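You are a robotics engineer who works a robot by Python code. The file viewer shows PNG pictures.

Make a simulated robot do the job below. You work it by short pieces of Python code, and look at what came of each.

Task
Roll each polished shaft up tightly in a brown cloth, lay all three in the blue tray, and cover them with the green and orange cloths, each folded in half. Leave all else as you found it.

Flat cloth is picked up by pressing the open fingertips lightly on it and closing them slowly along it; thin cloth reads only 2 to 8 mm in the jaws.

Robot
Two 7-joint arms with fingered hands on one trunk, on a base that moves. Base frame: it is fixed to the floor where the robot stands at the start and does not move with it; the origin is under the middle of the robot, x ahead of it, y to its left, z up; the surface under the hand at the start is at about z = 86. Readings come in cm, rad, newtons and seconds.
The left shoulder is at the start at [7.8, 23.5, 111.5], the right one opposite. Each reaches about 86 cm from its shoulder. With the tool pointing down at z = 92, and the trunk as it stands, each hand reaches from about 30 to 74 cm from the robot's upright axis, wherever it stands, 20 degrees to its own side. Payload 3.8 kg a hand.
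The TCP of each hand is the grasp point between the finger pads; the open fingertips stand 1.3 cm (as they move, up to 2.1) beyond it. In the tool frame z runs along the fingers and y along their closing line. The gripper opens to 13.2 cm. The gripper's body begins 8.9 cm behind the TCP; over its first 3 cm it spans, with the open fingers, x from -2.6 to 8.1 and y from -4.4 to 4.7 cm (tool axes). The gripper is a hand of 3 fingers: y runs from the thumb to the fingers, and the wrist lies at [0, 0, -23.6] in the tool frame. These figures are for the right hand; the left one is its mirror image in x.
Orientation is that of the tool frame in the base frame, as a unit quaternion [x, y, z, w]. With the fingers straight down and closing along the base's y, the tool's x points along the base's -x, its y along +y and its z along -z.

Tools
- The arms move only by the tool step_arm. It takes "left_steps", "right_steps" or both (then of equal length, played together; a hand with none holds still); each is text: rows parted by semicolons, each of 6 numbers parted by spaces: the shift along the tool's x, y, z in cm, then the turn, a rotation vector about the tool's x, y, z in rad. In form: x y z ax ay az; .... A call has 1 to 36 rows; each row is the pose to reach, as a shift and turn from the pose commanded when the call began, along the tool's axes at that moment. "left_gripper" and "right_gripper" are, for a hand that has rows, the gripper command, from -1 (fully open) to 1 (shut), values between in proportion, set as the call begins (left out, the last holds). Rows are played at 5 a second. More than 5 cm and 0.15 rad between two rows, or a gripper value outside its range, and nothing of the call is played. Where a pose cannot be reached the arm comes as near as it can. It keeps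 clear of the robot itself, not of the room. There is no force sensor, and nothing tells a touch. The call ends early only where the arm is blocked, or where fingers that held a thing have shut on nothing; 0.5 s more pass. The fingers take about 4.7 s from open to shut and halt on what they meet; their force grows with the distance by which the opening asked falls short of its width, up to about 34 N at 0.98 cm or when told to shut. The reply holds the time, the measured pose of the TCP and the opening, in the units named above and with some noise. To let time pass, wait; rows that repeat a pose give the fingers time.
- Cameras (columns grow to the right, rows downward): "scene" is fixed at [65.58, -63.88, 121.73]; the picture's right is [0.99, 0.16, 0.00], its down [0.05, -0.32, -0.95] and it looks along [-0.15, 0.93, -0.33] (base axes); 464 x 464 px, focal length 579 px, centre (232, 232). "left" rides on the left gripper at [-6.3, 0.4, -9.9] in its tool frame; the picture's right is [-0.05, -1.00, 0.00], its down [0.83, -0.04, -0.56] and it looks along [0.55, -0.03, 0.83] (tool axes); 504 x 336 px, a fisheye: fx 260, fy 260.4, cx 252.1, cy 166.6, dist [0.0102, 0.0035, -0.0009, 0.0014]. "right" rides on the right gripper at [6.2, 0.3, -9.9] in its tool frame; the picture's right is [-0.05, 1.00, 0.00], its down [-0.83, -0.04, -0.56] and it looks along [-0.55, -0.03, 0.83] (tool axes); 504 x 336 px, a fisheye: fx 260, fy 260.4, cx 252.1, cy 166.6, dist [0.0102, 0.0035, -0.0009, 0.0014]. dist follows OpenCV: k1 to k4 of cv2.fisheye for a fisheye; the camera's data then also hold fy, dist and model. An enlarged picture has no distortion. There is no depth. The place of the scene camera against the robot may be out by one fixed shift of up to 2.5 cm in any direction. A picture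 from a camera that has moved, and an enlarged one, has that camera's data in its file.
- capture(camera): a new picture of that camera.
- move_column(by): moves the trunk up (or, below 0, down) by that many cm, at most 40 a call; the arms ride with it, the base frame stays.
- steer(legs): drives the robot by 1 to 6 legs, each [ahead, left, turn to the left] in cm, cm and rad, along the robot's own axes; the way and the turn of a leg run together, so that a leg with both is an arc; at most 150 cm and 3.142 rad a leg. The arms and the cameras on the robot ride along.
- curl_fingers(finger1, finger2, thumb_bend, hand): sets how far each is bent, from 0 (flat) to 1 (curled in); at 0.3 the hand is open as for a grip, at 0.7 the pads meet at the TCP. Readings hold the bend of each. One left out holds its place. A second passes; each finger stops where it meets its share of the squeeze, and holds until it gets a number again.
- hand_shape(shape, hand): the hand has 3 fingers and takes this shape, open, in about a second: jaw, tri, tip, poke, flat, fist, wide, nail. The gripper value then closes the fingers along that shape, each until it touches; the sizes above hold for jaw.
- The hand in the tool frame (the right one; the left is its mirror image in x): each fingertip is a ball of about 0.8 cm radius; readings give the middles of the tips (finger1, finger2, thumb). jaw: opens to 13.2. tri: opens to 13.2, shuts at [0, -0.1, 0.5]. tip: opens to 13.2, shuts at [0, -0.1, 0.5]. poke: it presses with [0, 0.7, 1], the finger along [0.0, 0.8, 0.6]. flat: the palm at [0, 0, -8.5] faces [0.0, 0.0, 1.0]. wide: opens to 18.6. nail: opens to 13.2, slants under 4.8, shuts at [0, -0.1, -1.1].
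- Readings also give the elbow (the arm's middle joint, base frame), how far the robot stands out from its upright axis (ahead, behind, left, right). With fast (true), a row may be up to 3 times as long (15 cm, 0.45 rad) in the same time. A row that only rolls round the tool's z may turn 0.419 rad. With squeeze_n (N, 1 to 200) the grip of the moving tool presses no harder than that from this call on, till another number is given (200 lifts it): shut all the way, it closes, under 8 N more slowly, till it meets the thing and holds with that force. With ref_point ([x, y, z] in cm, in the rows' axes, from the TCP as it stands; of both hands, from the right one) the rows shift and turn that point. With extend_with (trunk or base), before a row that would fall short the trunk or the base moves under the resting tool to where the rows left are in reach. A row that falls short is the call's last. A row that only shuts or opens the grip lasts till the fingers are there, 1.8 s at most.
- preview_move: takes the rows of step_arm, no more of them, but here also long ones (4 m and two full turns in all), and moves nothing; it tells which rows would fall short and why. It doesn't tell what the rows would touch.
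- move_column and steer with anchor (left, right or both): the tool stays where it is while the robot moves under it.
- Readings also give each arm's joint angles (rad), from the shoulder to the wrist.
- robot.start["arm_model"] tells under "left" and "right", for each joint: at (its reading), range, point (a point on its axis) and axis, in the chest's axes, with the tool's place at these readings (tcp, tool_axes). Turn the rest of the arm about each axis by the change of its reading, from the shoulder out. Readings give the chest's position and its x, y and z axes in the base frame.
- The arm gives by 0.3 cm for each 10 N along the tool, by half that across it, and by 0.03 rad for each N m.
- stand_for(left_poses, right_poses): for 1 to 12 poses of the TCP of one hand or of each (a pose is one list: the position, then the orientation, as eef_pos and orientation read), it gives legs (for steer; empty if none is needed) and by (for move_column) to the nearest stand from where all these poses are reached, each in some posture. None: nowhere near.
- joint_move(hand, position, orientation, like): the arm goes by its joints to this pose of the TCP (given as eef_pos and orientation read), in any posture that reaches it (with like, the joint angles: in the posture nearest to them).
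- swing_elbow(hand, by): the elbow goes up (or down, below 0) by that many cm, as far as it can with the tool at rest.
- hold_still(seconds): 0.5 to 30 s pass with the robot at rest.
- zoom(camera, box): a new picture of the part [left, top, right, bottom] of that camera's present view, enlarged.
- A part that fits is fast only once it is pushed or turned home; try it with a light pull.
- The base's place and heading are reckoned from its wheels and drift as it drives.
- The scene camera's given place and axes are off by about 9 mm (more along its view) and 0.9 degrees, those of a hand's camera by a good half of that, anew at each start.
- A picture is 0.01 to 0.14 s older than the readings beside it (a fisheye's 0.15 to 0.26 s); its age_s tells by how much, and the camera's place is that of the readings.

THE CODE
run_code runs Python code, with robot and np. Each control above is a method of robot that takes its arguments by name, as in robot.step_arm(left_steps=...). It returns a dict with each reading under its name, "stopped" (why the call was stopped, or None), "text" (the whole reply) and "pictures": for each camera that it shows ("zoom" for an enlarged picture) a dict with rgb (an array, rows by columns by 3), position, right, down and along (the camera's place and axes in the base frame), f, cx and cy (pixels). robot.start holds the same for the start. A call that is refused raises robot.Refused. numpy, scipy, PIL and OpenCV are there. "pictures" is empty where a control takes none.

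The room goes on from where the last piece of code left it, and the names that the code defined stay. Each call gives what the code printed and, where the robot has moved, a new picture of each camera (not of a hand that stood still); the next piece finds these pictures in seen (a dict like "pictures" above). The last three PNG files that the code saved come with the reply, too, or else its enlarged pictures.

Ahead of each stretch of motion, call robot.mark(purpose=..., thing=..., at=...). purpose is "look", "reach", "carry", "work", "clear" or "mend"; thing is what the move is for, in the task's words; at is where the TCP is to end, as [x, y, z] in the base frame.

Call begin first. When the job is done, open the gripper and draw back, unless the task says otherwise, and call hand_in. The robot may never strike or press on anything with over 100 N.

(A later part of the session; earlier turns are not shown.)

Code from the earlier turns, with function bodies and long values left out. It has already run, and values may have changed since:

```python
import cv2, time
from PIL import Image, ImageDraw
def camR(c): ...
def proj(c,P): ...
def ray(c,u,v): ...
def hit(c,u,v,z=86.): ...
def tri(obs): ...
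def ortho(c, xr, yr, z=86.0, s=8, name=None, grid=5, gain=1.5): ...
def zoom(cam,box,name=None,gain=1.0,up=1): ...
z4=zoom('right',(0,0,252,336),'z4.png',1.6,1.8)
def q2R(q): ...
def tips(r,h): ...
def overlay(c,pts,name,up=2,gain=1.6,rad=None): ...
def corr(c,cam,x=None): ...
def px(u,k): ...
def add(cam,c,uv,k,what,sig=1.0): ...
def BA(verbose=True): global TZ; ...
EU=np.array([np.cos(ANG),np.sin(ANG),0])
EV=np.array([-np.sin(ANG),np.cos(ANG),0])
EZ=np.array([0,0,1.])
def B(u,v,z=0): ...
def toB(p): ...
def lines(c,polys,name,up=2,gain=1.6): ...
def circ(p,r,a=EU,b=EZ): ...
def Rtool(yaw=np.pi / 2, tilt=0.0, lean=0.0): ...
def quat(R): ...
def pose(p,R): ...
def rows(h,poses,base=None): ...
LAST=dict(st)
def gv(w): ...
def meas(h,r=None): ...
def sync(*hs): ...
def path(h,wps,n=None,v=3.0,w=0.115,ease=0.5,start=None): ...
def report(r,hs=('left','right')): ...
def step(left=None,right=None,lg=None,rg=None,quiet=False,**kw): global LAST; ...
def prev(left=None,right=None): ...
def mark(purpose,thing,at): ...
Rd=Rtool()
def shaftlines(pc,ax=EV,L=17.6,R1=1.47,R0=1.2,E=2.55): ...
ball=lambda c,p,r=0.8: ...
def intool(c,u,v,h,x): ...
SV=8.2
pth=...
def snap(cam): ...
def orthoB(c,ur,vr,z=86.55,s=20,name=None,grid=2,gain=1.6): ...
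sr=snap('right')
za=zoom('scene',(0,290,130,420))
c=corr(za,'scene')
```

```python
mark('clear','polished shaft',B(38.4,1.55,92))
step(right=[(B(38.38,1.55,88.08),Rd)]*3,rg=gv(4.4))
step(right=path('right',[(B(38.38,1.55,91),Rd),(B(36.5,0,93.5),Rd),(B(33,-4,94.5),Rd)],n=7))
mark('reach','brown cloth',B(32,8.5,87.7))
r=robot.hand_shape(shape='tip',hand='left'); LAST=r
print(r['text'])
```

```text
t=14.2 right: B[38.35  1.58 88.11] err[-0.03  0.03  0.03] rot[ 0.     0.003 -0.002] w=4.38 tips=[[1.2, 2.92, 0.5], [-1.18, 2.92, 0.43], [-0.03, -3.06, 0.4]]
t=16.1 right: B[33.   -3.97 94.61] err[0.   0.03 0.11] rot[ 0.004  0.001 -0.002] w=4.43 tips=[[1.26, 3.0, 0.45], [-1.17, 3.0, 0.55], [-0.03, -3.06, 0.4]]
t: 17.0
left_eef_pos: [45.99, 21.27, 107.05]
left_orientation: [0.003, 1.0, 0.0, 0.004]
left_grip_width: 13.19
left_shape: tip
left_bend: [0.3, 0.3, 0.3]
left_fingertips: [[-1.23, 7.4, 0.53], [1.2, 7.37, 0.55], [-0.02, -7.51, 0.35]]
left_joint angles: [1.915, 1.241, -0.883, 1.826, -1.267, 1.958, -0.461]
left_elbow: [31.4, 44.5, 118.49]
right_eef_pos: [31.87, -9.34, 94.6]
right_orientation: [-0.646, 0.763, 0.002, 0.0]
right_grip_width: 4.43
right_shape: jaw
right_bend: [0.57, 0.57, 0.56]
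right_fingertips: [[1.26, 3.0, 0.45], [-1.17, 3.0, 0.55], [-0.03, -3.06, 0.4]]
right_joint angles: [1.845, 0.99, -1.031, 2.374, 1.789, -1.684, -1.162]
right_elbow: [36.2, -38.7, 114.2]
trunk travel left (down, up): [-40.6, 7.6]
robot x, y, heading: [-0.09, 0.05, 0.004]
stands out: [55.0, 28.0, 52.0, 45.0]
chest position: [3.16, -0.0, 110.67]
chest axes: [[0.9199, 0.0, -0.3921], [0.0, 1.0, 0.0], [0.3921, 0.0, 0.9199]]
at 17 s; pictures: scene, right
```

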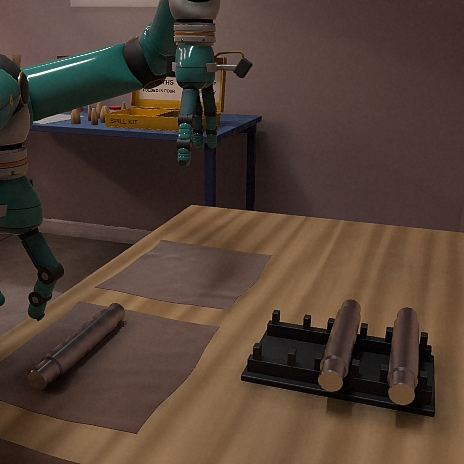

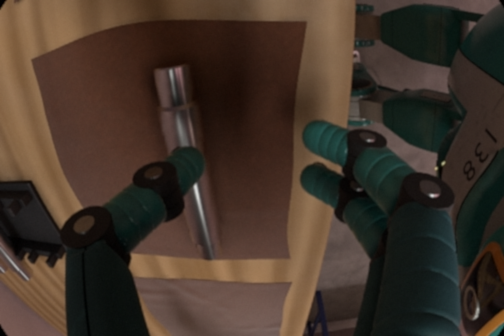

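```python
VC=1.55
pl_=path('left',[(B(34,VC+8,96),Rtool(np.pi/2*0.9)),(B(32.7,VC+7,91.5),Rd),(B(32.7,VC+7,89.0),Rd)],n=20)
pr_=path('right',[(B(32.7,VC-7,92.5),Rd),(B(32.7,VC-7,89.0),Rd)],n=20)
prev(pl_,pr_)
mark('reach','brown cloth',B(32.7,VC+7,87.7))
r=step(left=pl_,right=pr_,lg=gv(2.5),rg=gv(2.5))
print(r['text'])
```

```text
every row is in reach
t=22.0 left: B[32.61  8.56 89.08] err[-0.09  0.01  0.08] rot[ 0.     0.    -0.003] w=2.42 tips=[[-1.24, 2.1, 0.5], [1.2, 1.93, 0.52], [-0.02, -2.18, 0.37]]
t=22.0 right: B[32.75 -5.47 88.98] err[ 0.05 -0.02 -0.02] rot[ 0.002  0.001 -0.002] w=2.48 tips=[[1.22, 2.09, 0.42], [-1.27, 2.07, 0.44], [-0.01, -2.14, 0.38]]
t: 22.0
left_eef_pos: [33.57, 3.12, 89.08]
left_orientation: [-0.646, 0.764, 0.0, 0.0]
left_grip_width: 2.42
left_shape: tip
left_bend: [0.63, 0.63, 0.62]
left_fingertips: [[-1.24, 2.1, 0.5], [1.2, 1.93, 0.52], [-0.02, -2.18, 0.37]]
left_joint angles: [2.059, 0.822, -1.445, 2.224, -1.463, 1.389, 1.667]
left_elbow: [38.41, 32.2, 117.79]
right_eef_pos: [31.42, -10.75, 88.98]
right_orientation: [-0.646, 0.763, 0.001, 0.0]
right_grip_width: 2.48
right_shape: jaw
right_bend: [0.63, 0.62, 0.63]
right_fingertips: [[1.22, 2.09, 0.42], [-1.27, 2.07, 0.44], [-0.01, -2.14, 0.38]]
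right_joint angles: [1.716, 1.012, -1.114, 2.438, 1.613, -1.63, -1.171]
right_elbow: [35.51, -40.29, 110.7]
left joints allow a turn about the tool's z of: [4.538, -1.396]
right joints allow a turn about the tool's z of: [4.189, -1.745]
trunk travel left (down, up): [-40.6, 7.6]
robot x, y, heading: [-0.09, 0.05, 0.004]
stands out: [45.0, 28.0, 39.0, 47.0]
chest position: [3.16, -0.0, 110.66]
chest axes: [[0.9199, 0.0, -0.3922], [0.0, 1.0, 0.0], [0.3922, 0.0, 0.9199]]
at 22 s; pictures: scene, right, left
```

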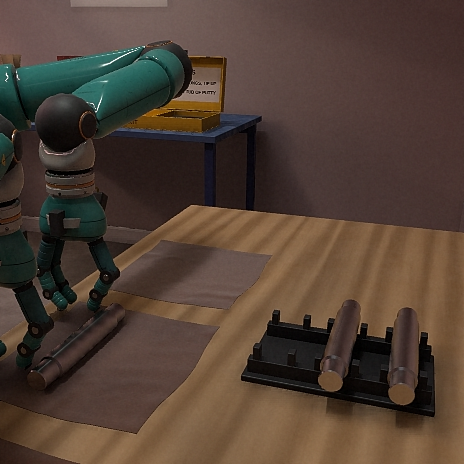

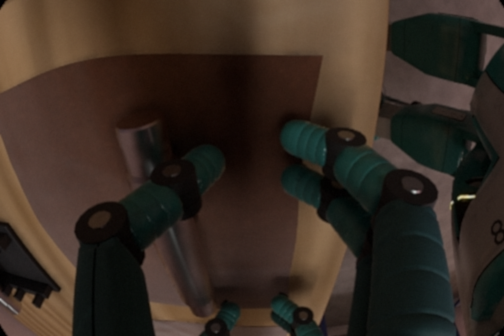

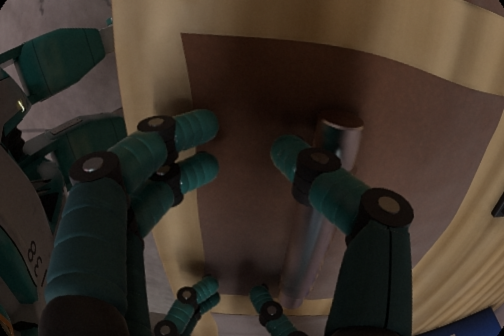

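```python
def cross(p,s=0.25): return np.array([p-s*EU,p+s*EU,p,p-s*EV,p+s*EV])
TZ0=86.53
for h,nm in(('left','a.png'),('right','b.png')):
    z=zoom(h,(130,20,370,260)); c=corr(z,h)
    T_=tips(LAST,h)
    lines(c,[ball(c,p,0.7) for p in T_]+[cross(np.array([p[0],p[1],TZ0])) for p in T_]+[np.array([B(u,-12,TZ0),B(u,15,TZ0)]) for u in(30.1,)],nm,2,2.6)
```

```text
at 22 s; pictures: a.png, b.png
```

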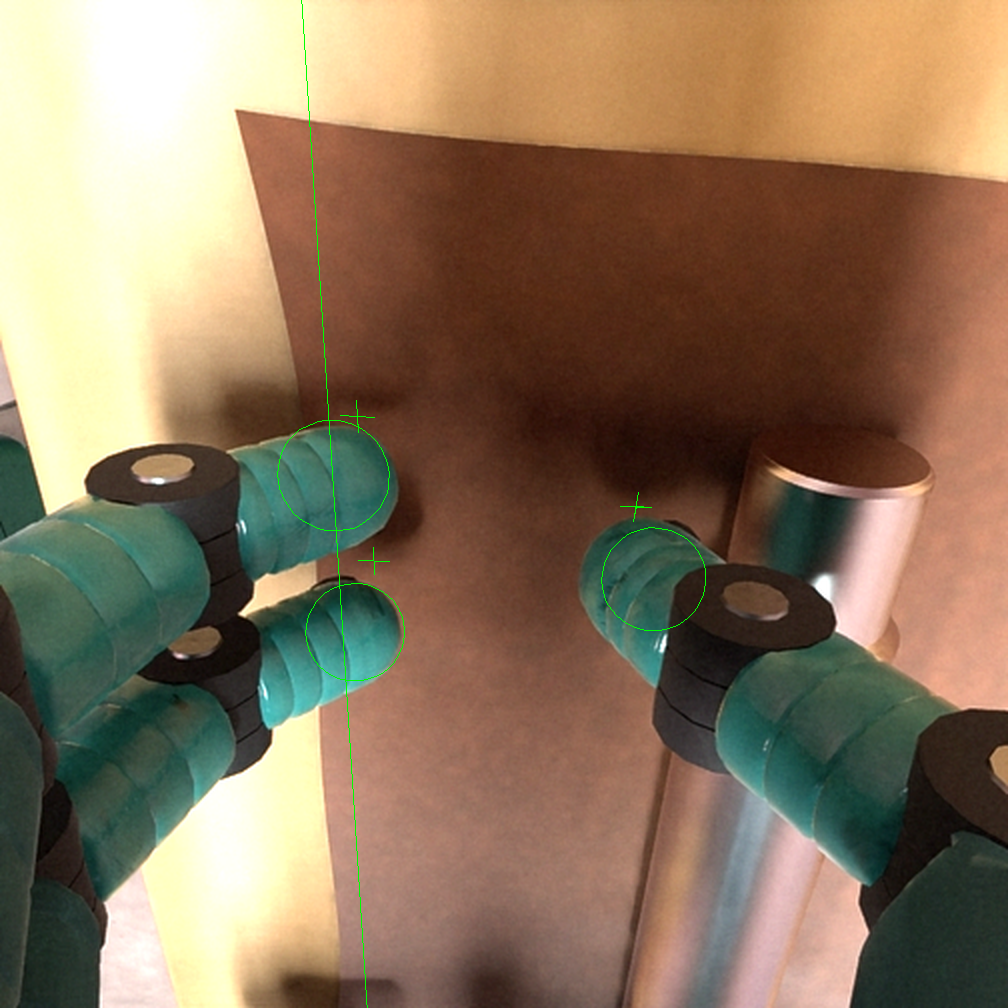

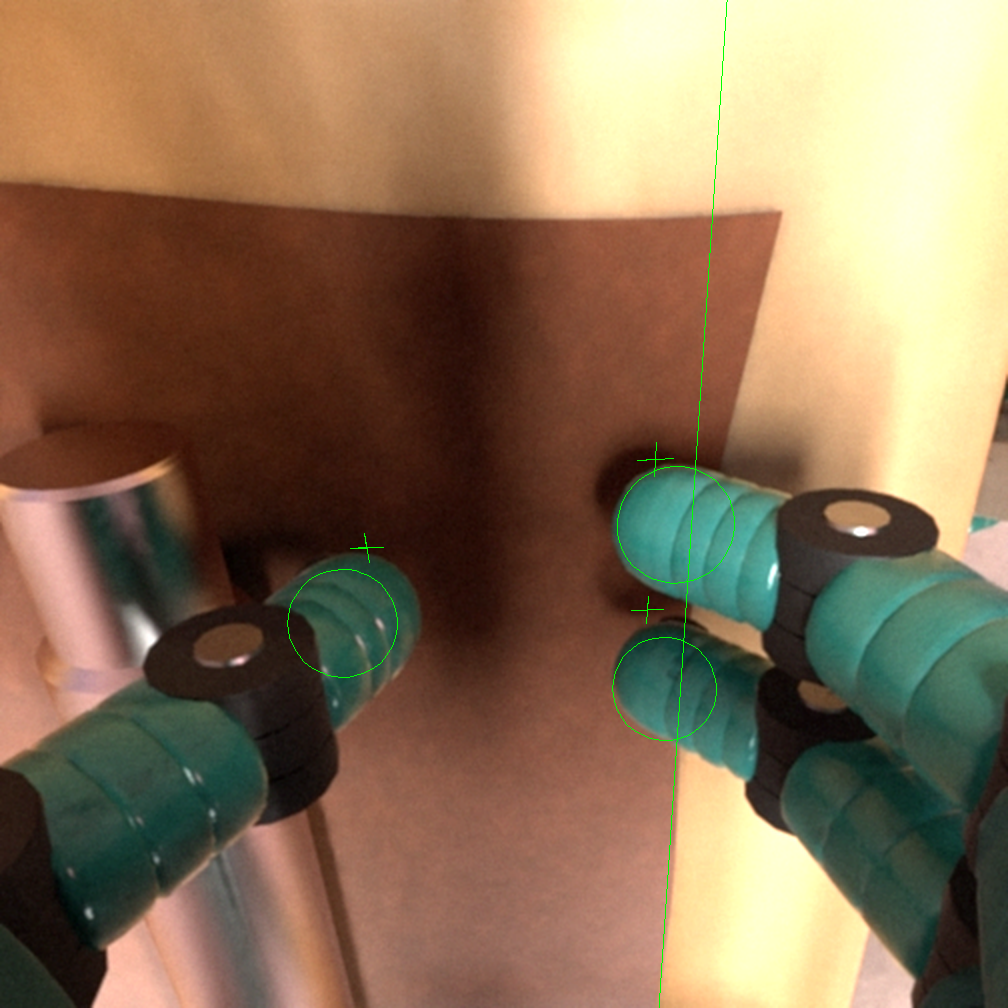

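```python
step(left=path('left',[(B(32.6,VC+7,87.65),Rd)],n=5,ease=1),right=path('right',[(B(32.6,VC-7,87.65),Rd)],n=5,ease=1))
```

```text
t=23.3 left: B[32.57  8.52 87.65] err[-0.03 -0.03  0.  ] rot[ 0.     0.    -0.003] w=2.42 tips=[[-1.24, 2.1, 0.5], [1.2, 1.93, 0.52], [-0.02, -2.18, 0.37]]
t=23.3 right: B[32.66 -5.5  87.77] err[ 0.06 -0.05  0.12] rot[ 0.     0.    -0.002] w=2.5 tips=[[1.22, 2.09, 0.42], [-1.2, 2.08, 0.49], [-0.01, -2.14, 0.38]]
at 23 s; pictures: scene, right, left
```

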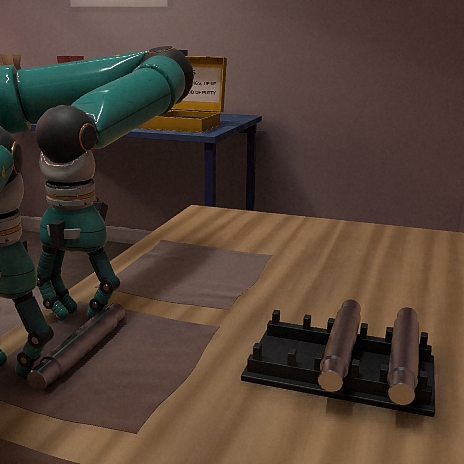

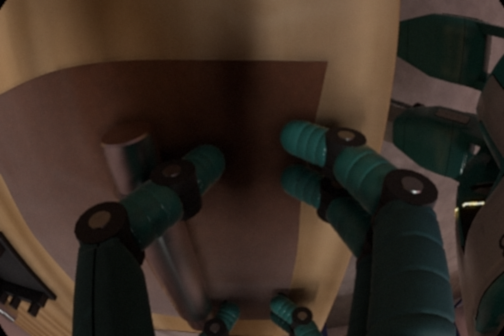

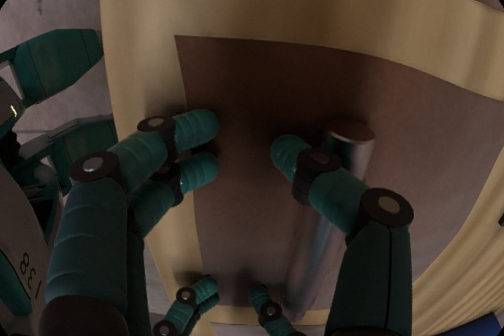

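```python
za=zoom('scene',(30,265,130,365),'a.png',2.4,2)
zb=zoom('scene',(0,315,80,395),'b.png',2.4,2)
r=robot.capture(camera='scene'); print(r.keys()); print(r['text'])
```

```text
dict_keys(['stopped', 'text', 'taken', 'pictures'])
taken
at 23 s; pictures: a.png, b.png
```

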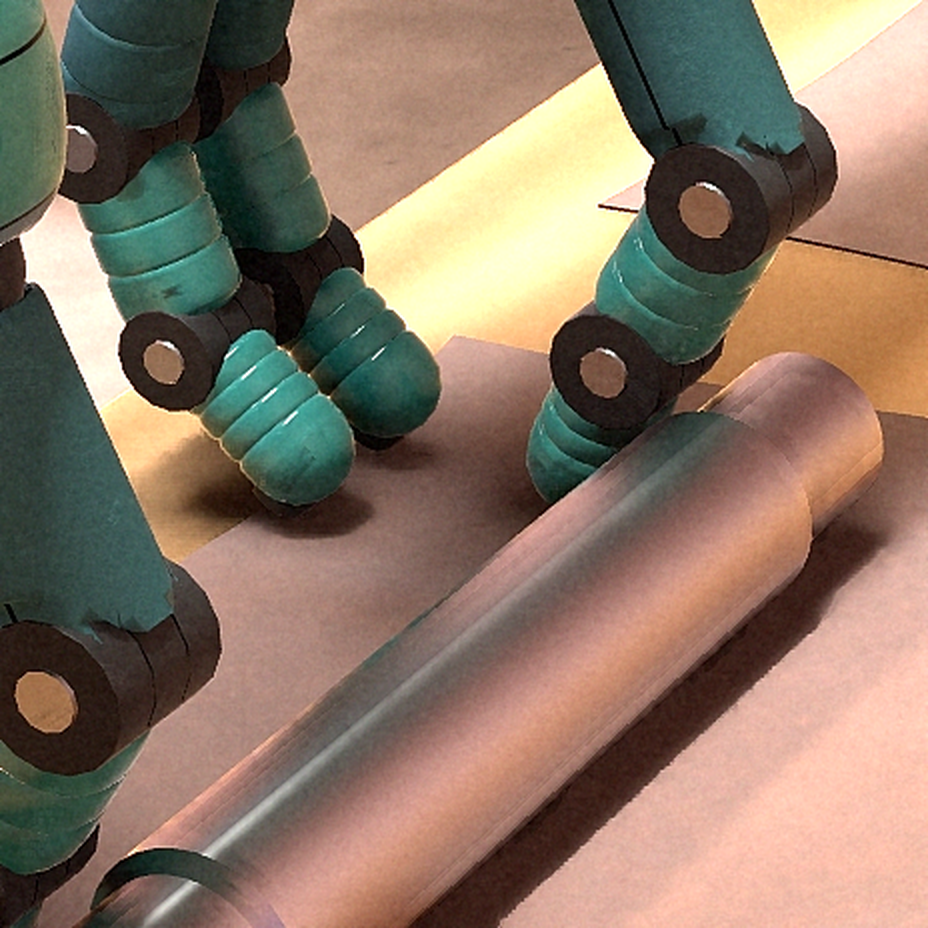

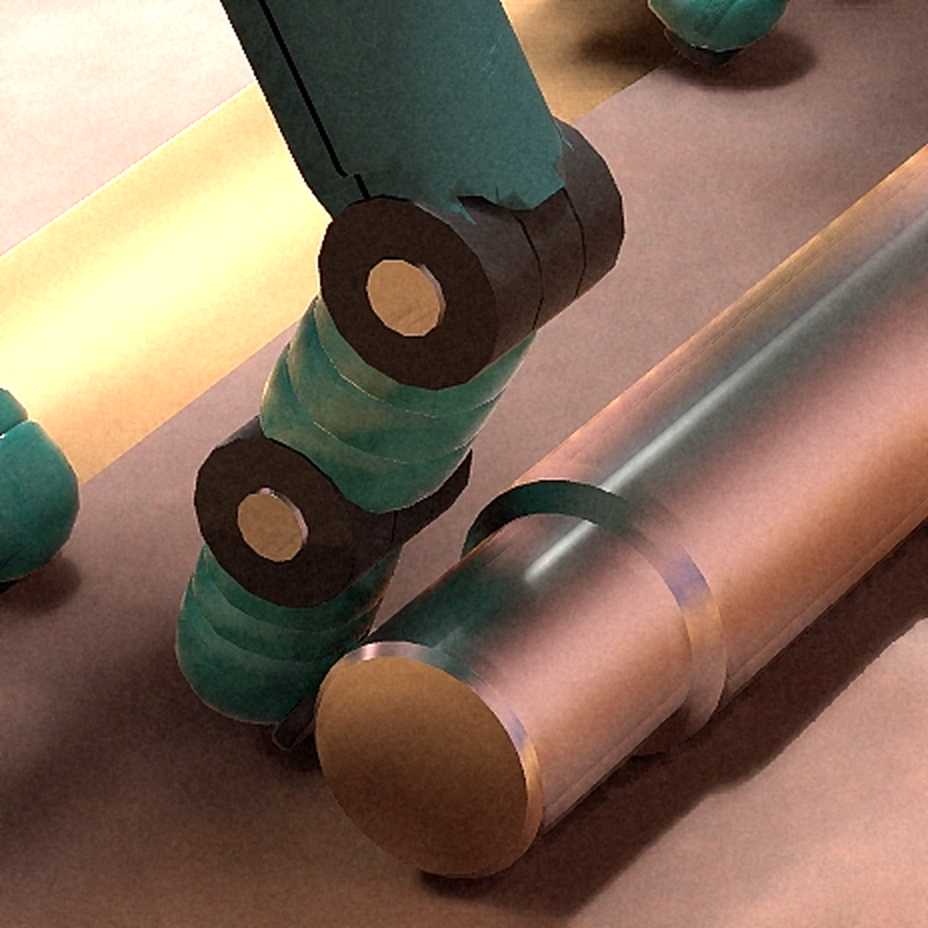

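```python
step(left=[(B(32.6,VC+7,87.4),Rd)]*2,right=[(B(32.6,VC-7,87.53),Rd)]*2)
zL=87.4 if LAST['left_eef_pos'][2]-87.4>0.07 else 87.25
step(left=path('left',[(B(33.4,VC+7,zL),Rd)],n=8,ease=0),right=path('right',[(B(33.4,VC-7,87.53),Rd)],n=8,ease=0),lg=1,rg=1,squeeze_n=6)
za=zoom('scene',(0,265,140,405),'a.png',2.4,2)
zoom('left',(130,20,370,260),'b.png',2.4,2);zoom('right',(130,20,370,260),'c.png',2.4,2);
```

```text
t=23.8 left: B[32.54  8.52 87.46] err[-0.06 -0.03  0.06] rot[ 0.     0.    -0.003] w=2.42 tips=[[-1.24, 2.1, 0.5], [1.2, 1.93, 0.52], [-0.02, -2.18, 0.37]]
t=23.8 right: B[32.66 -5.5  87.75] err[ 0.06 -0.05  0.22] rot[ 0.     0.    -0.003] w=2.53 tips=[[1.22, 2.09, 0.42], [-1.2, 2.08, 0.49], [0.0, -2.15, 0.41]]
t=25.8 left: B[33.29  8.5  87.52] err[-0.11 -0.05  0.27] rot[ 0.     0.    -0.003] w=0.0 tips=[[-1.18, 0.64, 0.55], [1.16, 0.37, 0.59], [0.02, -0.69, 0.55]]
t=25.8 right: B[33.4  -5.41 87.73] err[0.   0.04 0.2 ] rot[ 0.003 -0.    -0.002] w=0.0 tips=[[1.23, 0.6, 0.53], [-1.16, 0.27, 0.56], [-0.01, -0.68, 0.33]]
at 26 s; pictures: scene, right, left, a.png, b.png, c.png
```

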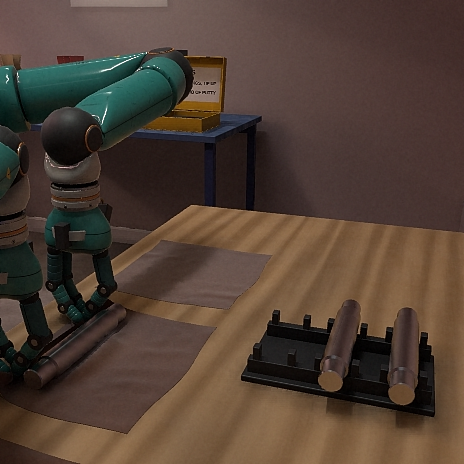

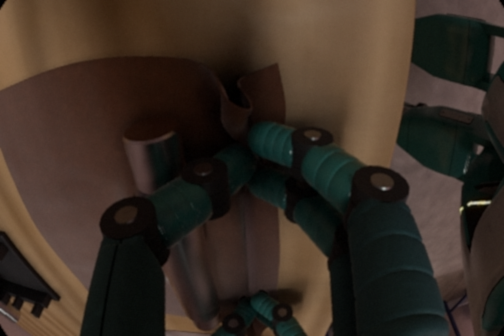

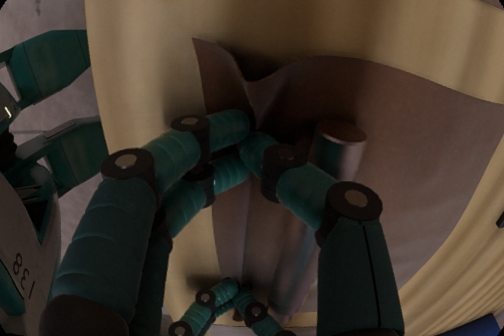

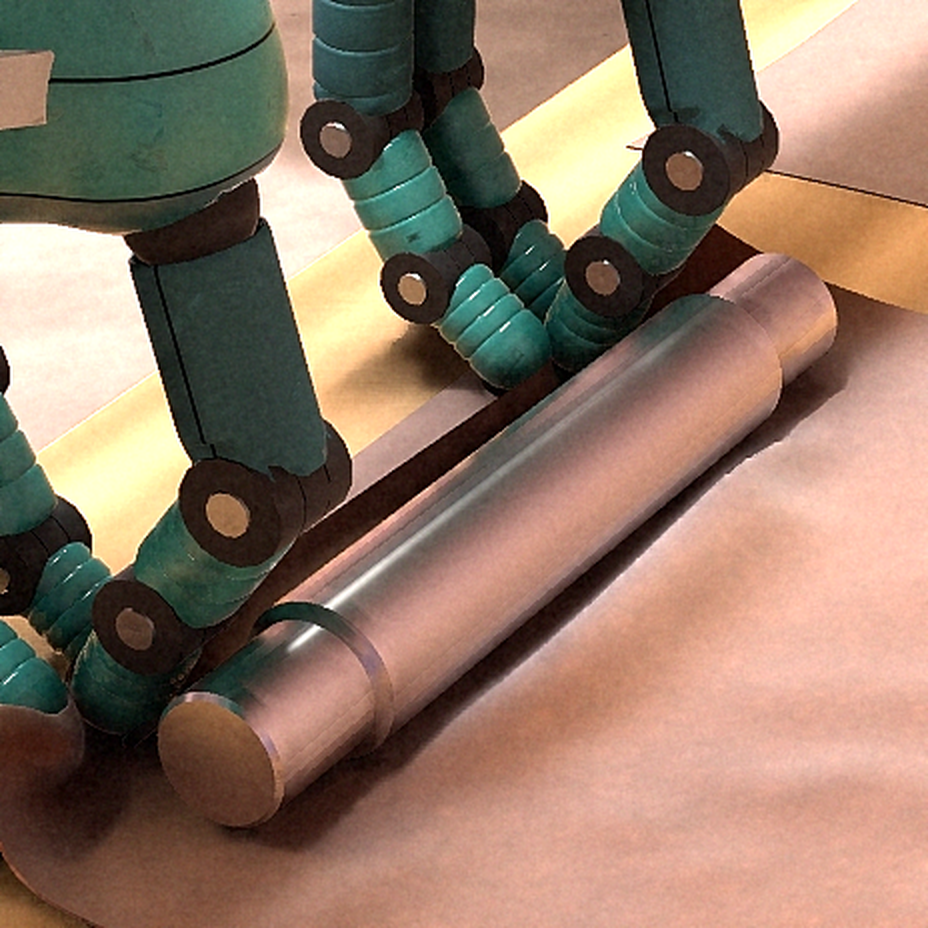

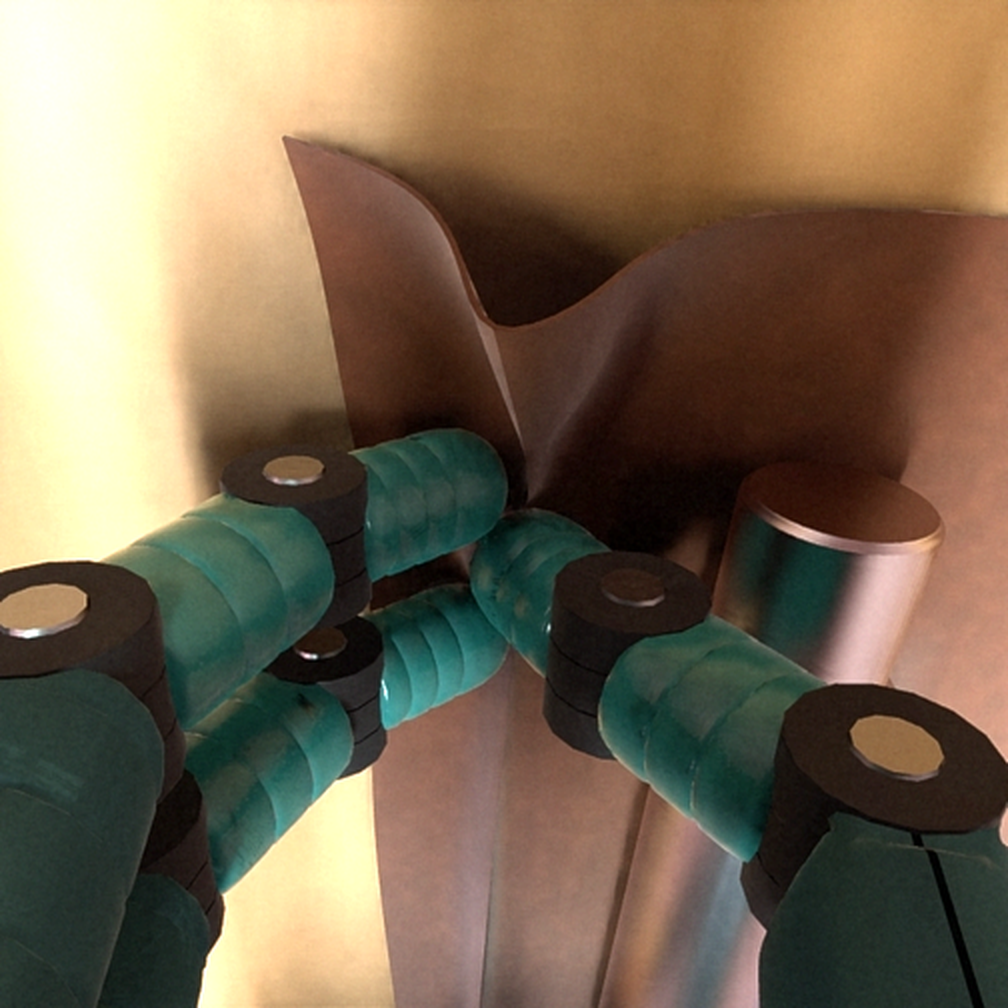

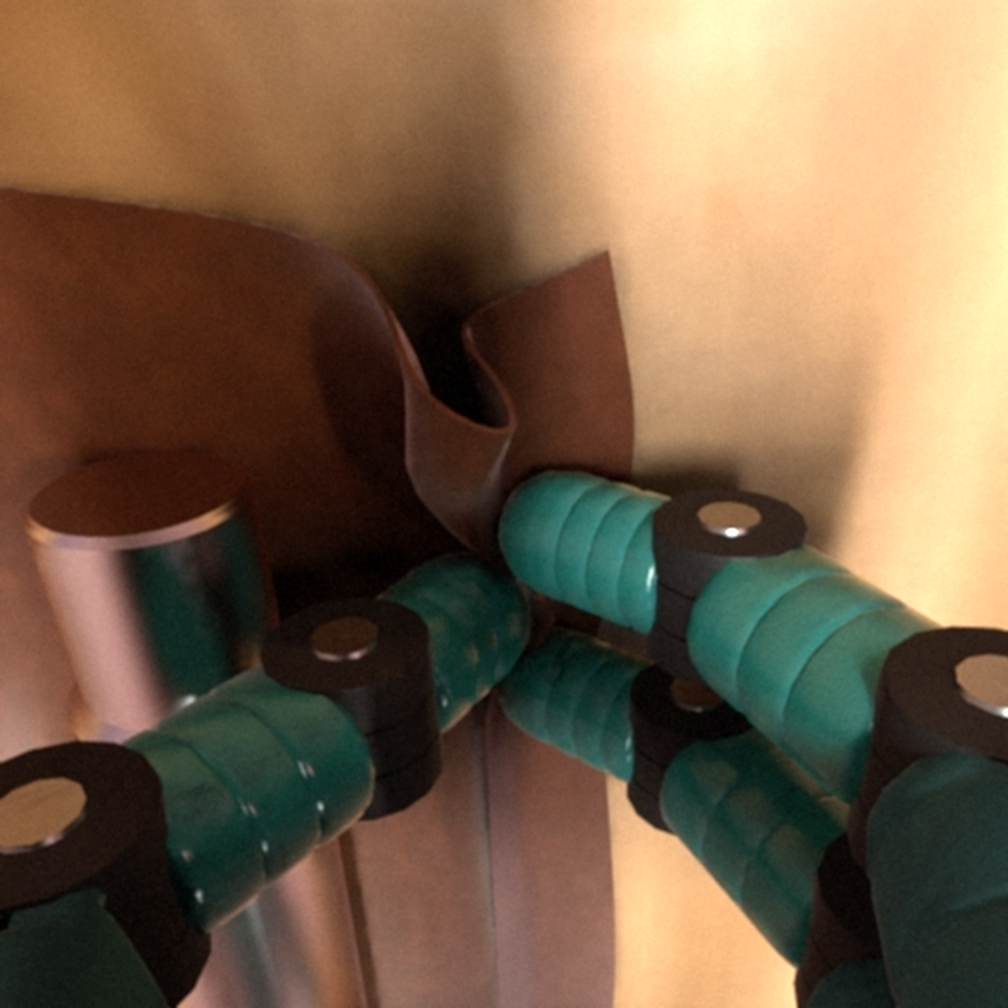

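```python
DZL=-0.22  # left hand reads this much lower at the same true height
def both(wps,dv=7,vc=None,**kw):
    vc=VC if vc is None else vc
    l=path('left',[(B(u,vc+dv,z+DZL),R) for u,z,R in wps],**kw); kw['n']=len(l)
    r=path('right',[(B(u,vc-dv,z),R) for u,z,R in wps],**kw)
    return dict(left=l,right=r)
mark('work','brown cloth',B(40,VC+7,91.2))
step(**both([(33.6,89.3,Rd),(34.6,90.6,Rd),(36.0,91.3,Rd)],n=9),squeeze_n=200)
def look3(box=(0,265,150,415),g=2.4):
    global za,zl_,zr_
    za=zoom('scene',box,'a.png',g,2)
    zl_=zoom('left',(110,0,390,280),'b.png',g,1.6); zr_=zoom('right',(110,0,390,280),'c.png',g,1.6)
look3()
```

```text
t=28.2 left: B[35.94  8.51 91.16] err[-0.06 -0.04  0.08] rot[ 0.     0.    -0.003] w=0.0 tips=[[-1.19, 0.22, 0.47], [1.14, 0.11, 0.45], [0.02, -0.51, 0.48]]
t=28.2 right: B[36.01 -5.38 91.27] err[ 0.01  0.07 -0.03] rot[ 0.003  0.003 -0.   ] w=0.0 tips=[[1.19, 0.23, 0.34], [-1.2, 0.29, 0.41], [0.04, -0.58, 0.22]]
at 31 s; pictures: scene, right, left, a.png, b.png, c.png
```

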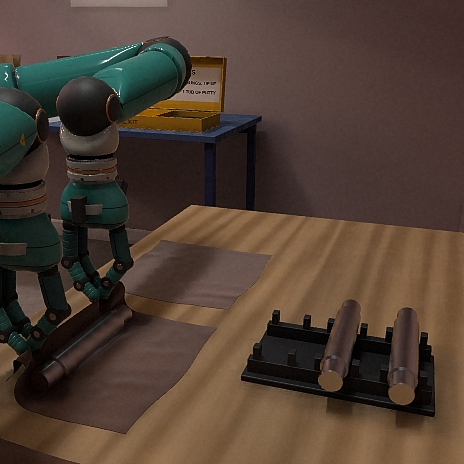

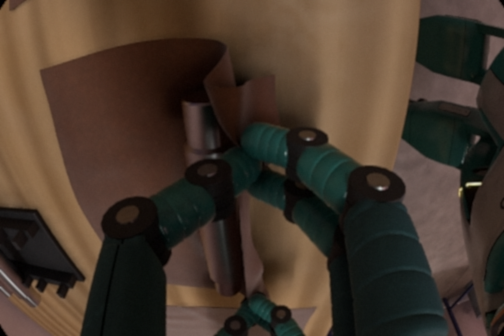

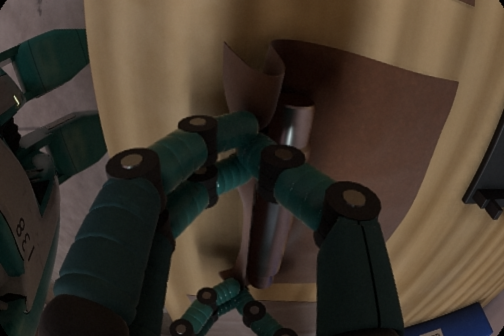

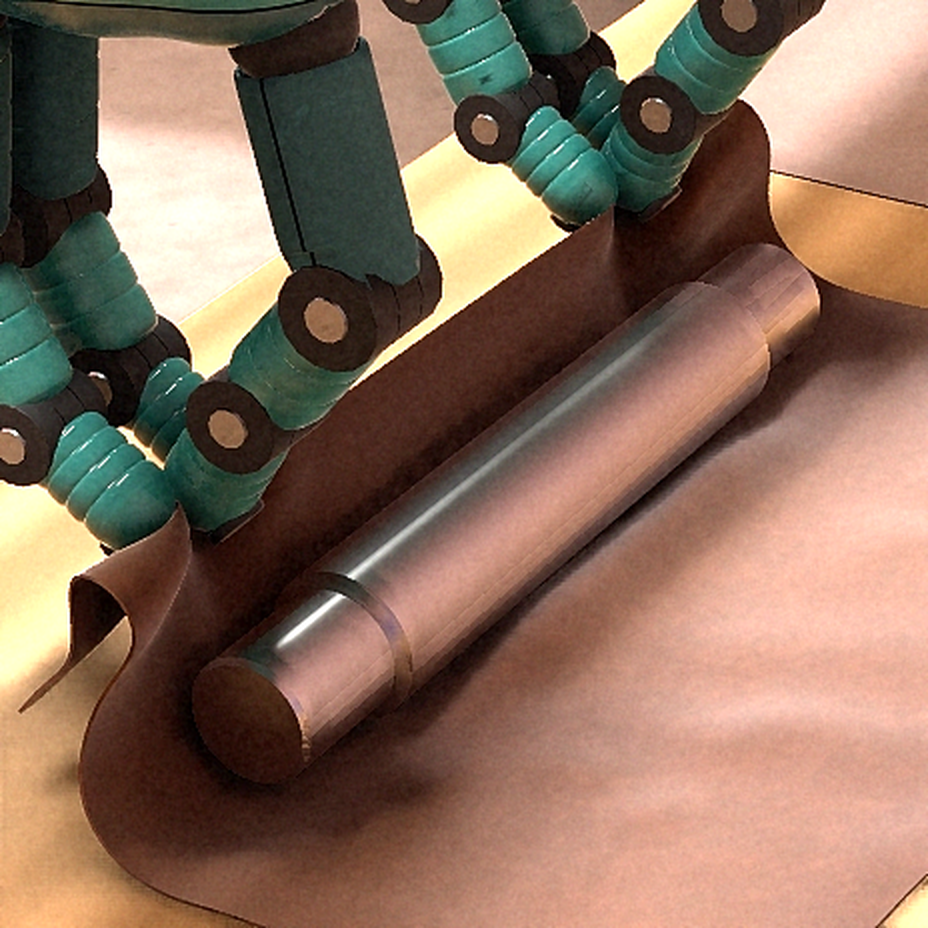

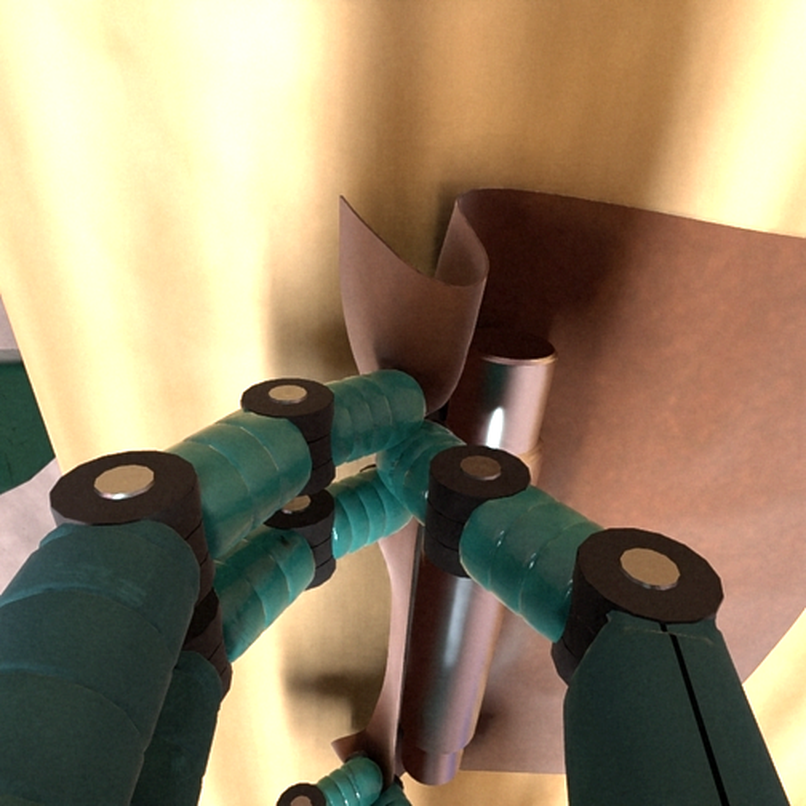

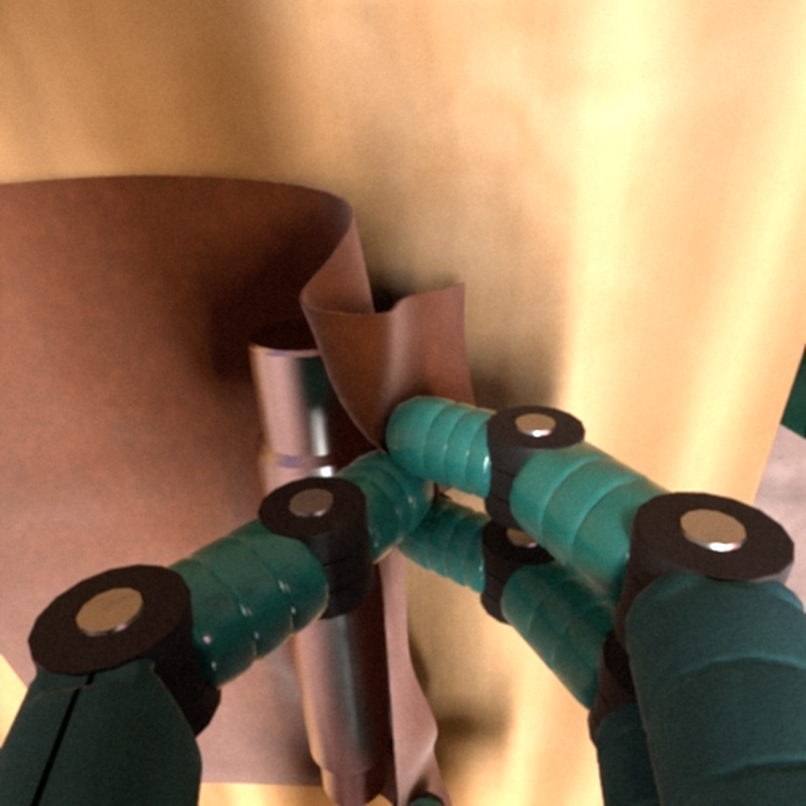

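```python
print(toB(hit(corr(za,'scene'),247/2,720/2,88.0)))
P=both([(38.0,91.4,Rtool(tilt=-0.18)),(40.6,90.9,Rtool(tilt=-0.45))],n=10)
prev(**P)
step(**P)
look3((0,275,150,425))
```

```text
[38.28193869 -7.63020183 88.        ]
every row is in reach
t=34.4 left: B[40.57  8.51 90.68] err[-0.03 -0.04  0.  ] rot[-0.002 -0.002 -0.001] w=0.0 tips=[[-1.13, -0.42, 0.16], [1.25, -0.5, 0.08], [-0.02, 0.8, -0.28]]
t=34.4 right: B[40.63 -5.45 90.9 ] err[0.03 0.   0.  ] rot[0.002 0.001 0.001] w=0.0 tips=[[1.29, 0.23, 0.33], [-1.2, 0.29, 0.41], [0.04, -0.58, 0.22]]
at 37 s; pictures: scene, right, left, a.png, b.png, c.png
```

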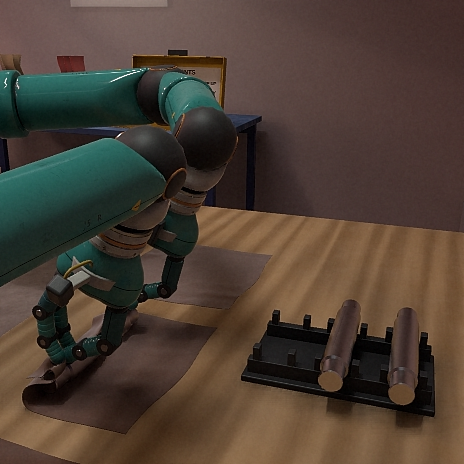

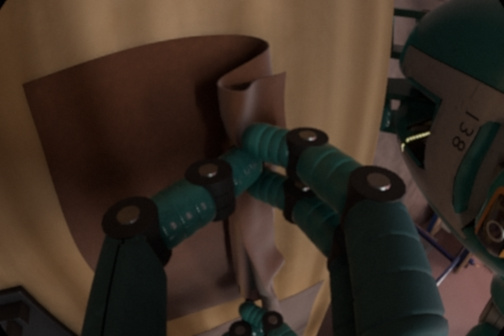

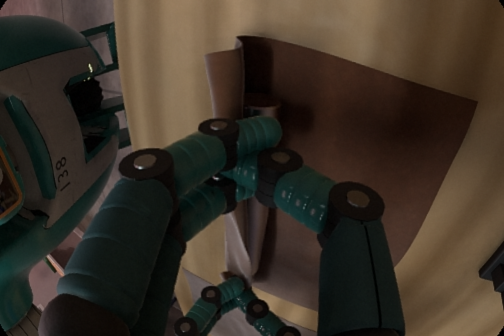

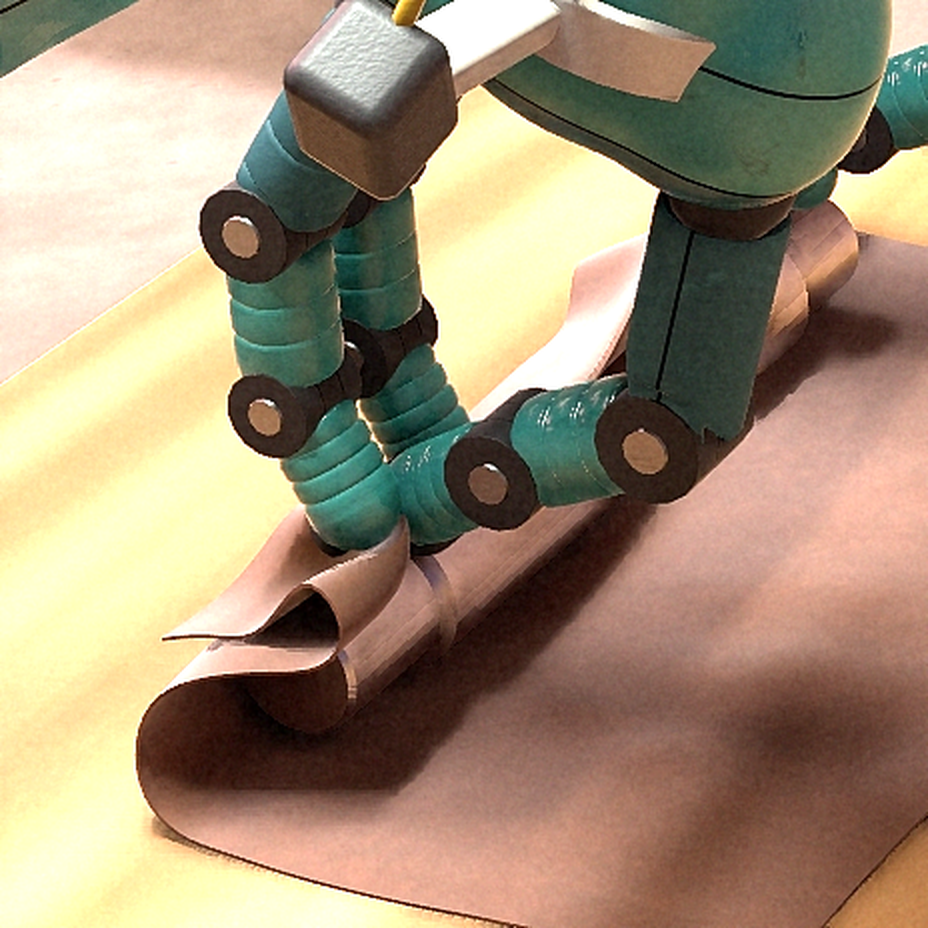

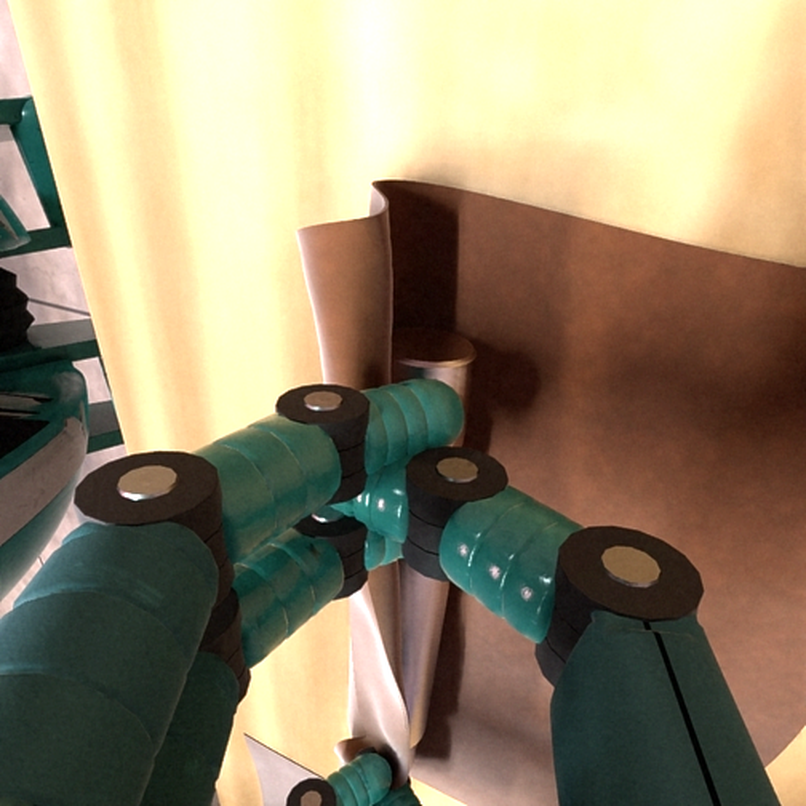

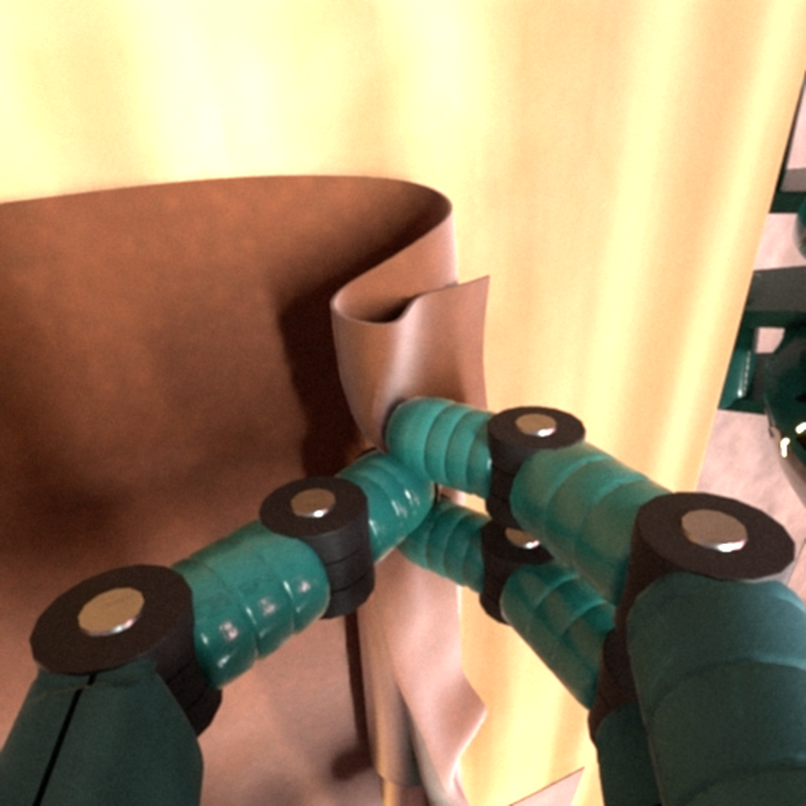

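```python
print('right end',toB(hit(corr(za,'scene'),297/2,682/2,88.0)))
print('left end (scene)',toB(hit(corr(za,'scene'),820/2,247/2,88.0)))
print('left end (left cam)',toB(hit(corr(zl_,'left'),427/1.6,345/1.6,88.0)))
c=corr(zl_,'left')
for z in (88.5,89.5,90.5): print(z,[toB(hit(c,u/1.6,v/1.6,z)).round(1) for u,v in[(298,229),(385,215),(373,184)]])
a=zoom('left',(170,10,330,170),'a.png',2.0,1.8)
b=zoom('right',(190,190,336,336),'b.png',2.0,1.8)
c=zoom('left',(170,176,330,336),'c.png',2.0,1.8)
print(LAST['text'])
```

```text
right end [39.53013392 -7.95453335 88.        ]
left end (scene) [40.26384549  9.79618679 88.        ]
left end (left cam) [39.88401409 10.19602805 88.        ]
88.5 [array([36.8, 12.3, 88.5]), array([39. , 12.9, 88.5]), array([38.7, 13.4, 88.5])]
89.5 [array([37.5, 12.6, 89.5]), array([39.5, 13. , 89.5]), array([39.2, 13.5, 89.5])]
90.5 [array([38.2, 12.8, 90.5]), array([40. , 13.2, 90.5]), array([39.8, 13.7, 90.5])]
t: 34.4
left_eef_pos: [41.42, 1.77, 90.68]
left_orientation: [-0.63, 0.744, 0.169, -0.144]
left_grip_width: 0.0
left_shape: tip
left_bend: [0.75, 0.76, 0.92]
left_fingertips: [[-1.13, -0.42, 0.16], [1.25, -0.5, 0.08], [-0.02, 0.8, -0.28]]
left_joint angles: [1.984, 0.649, -1.4, 1.492, -1.077, 1.689, 1.107]
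left_elbow: [39.81, 27.5, 114.21]
right_eef_pos: [39.19, -12.01, 90.9]
right_orientation: [-0.631, 0.743, 0.171, -0.144]
right_grip_width: 0.0
right_shape: jaw
right_bend: [0.72, 0.72, 0.72]
right_fingertips: [[1.29, 0.23, 0.33], [-1.2, 0.29, 0.41], [0.04, -0.58, 0.22]]
right_joint angles: [1.66, 0.983, -1.054, 1.815, 1.974, -1.765, -1.723]
right_elbow: [35.5, -39.98, 109.0]
left joints allow a turn about the tool's z of: [4.189, -2.618]
right joints allow a turn about the tool's z of: [5.411, -1.222]
trunk travel left (down, up): [-40.6, 7.6]
robot x, y, heading: [-0.09, 0.05, 0.004]
stands out: [57.0, 28.0, 34.0, 47.0]
chest position: [3.16, -0.01, 110.67]
chest axes: [[0.9199, 0.0, -0.3921], [0.0, 1.0, 0.0001], [0.3921, -0.0001, 0.9199]]
at 40 s; pictures: a.png, b.png, c.png
```

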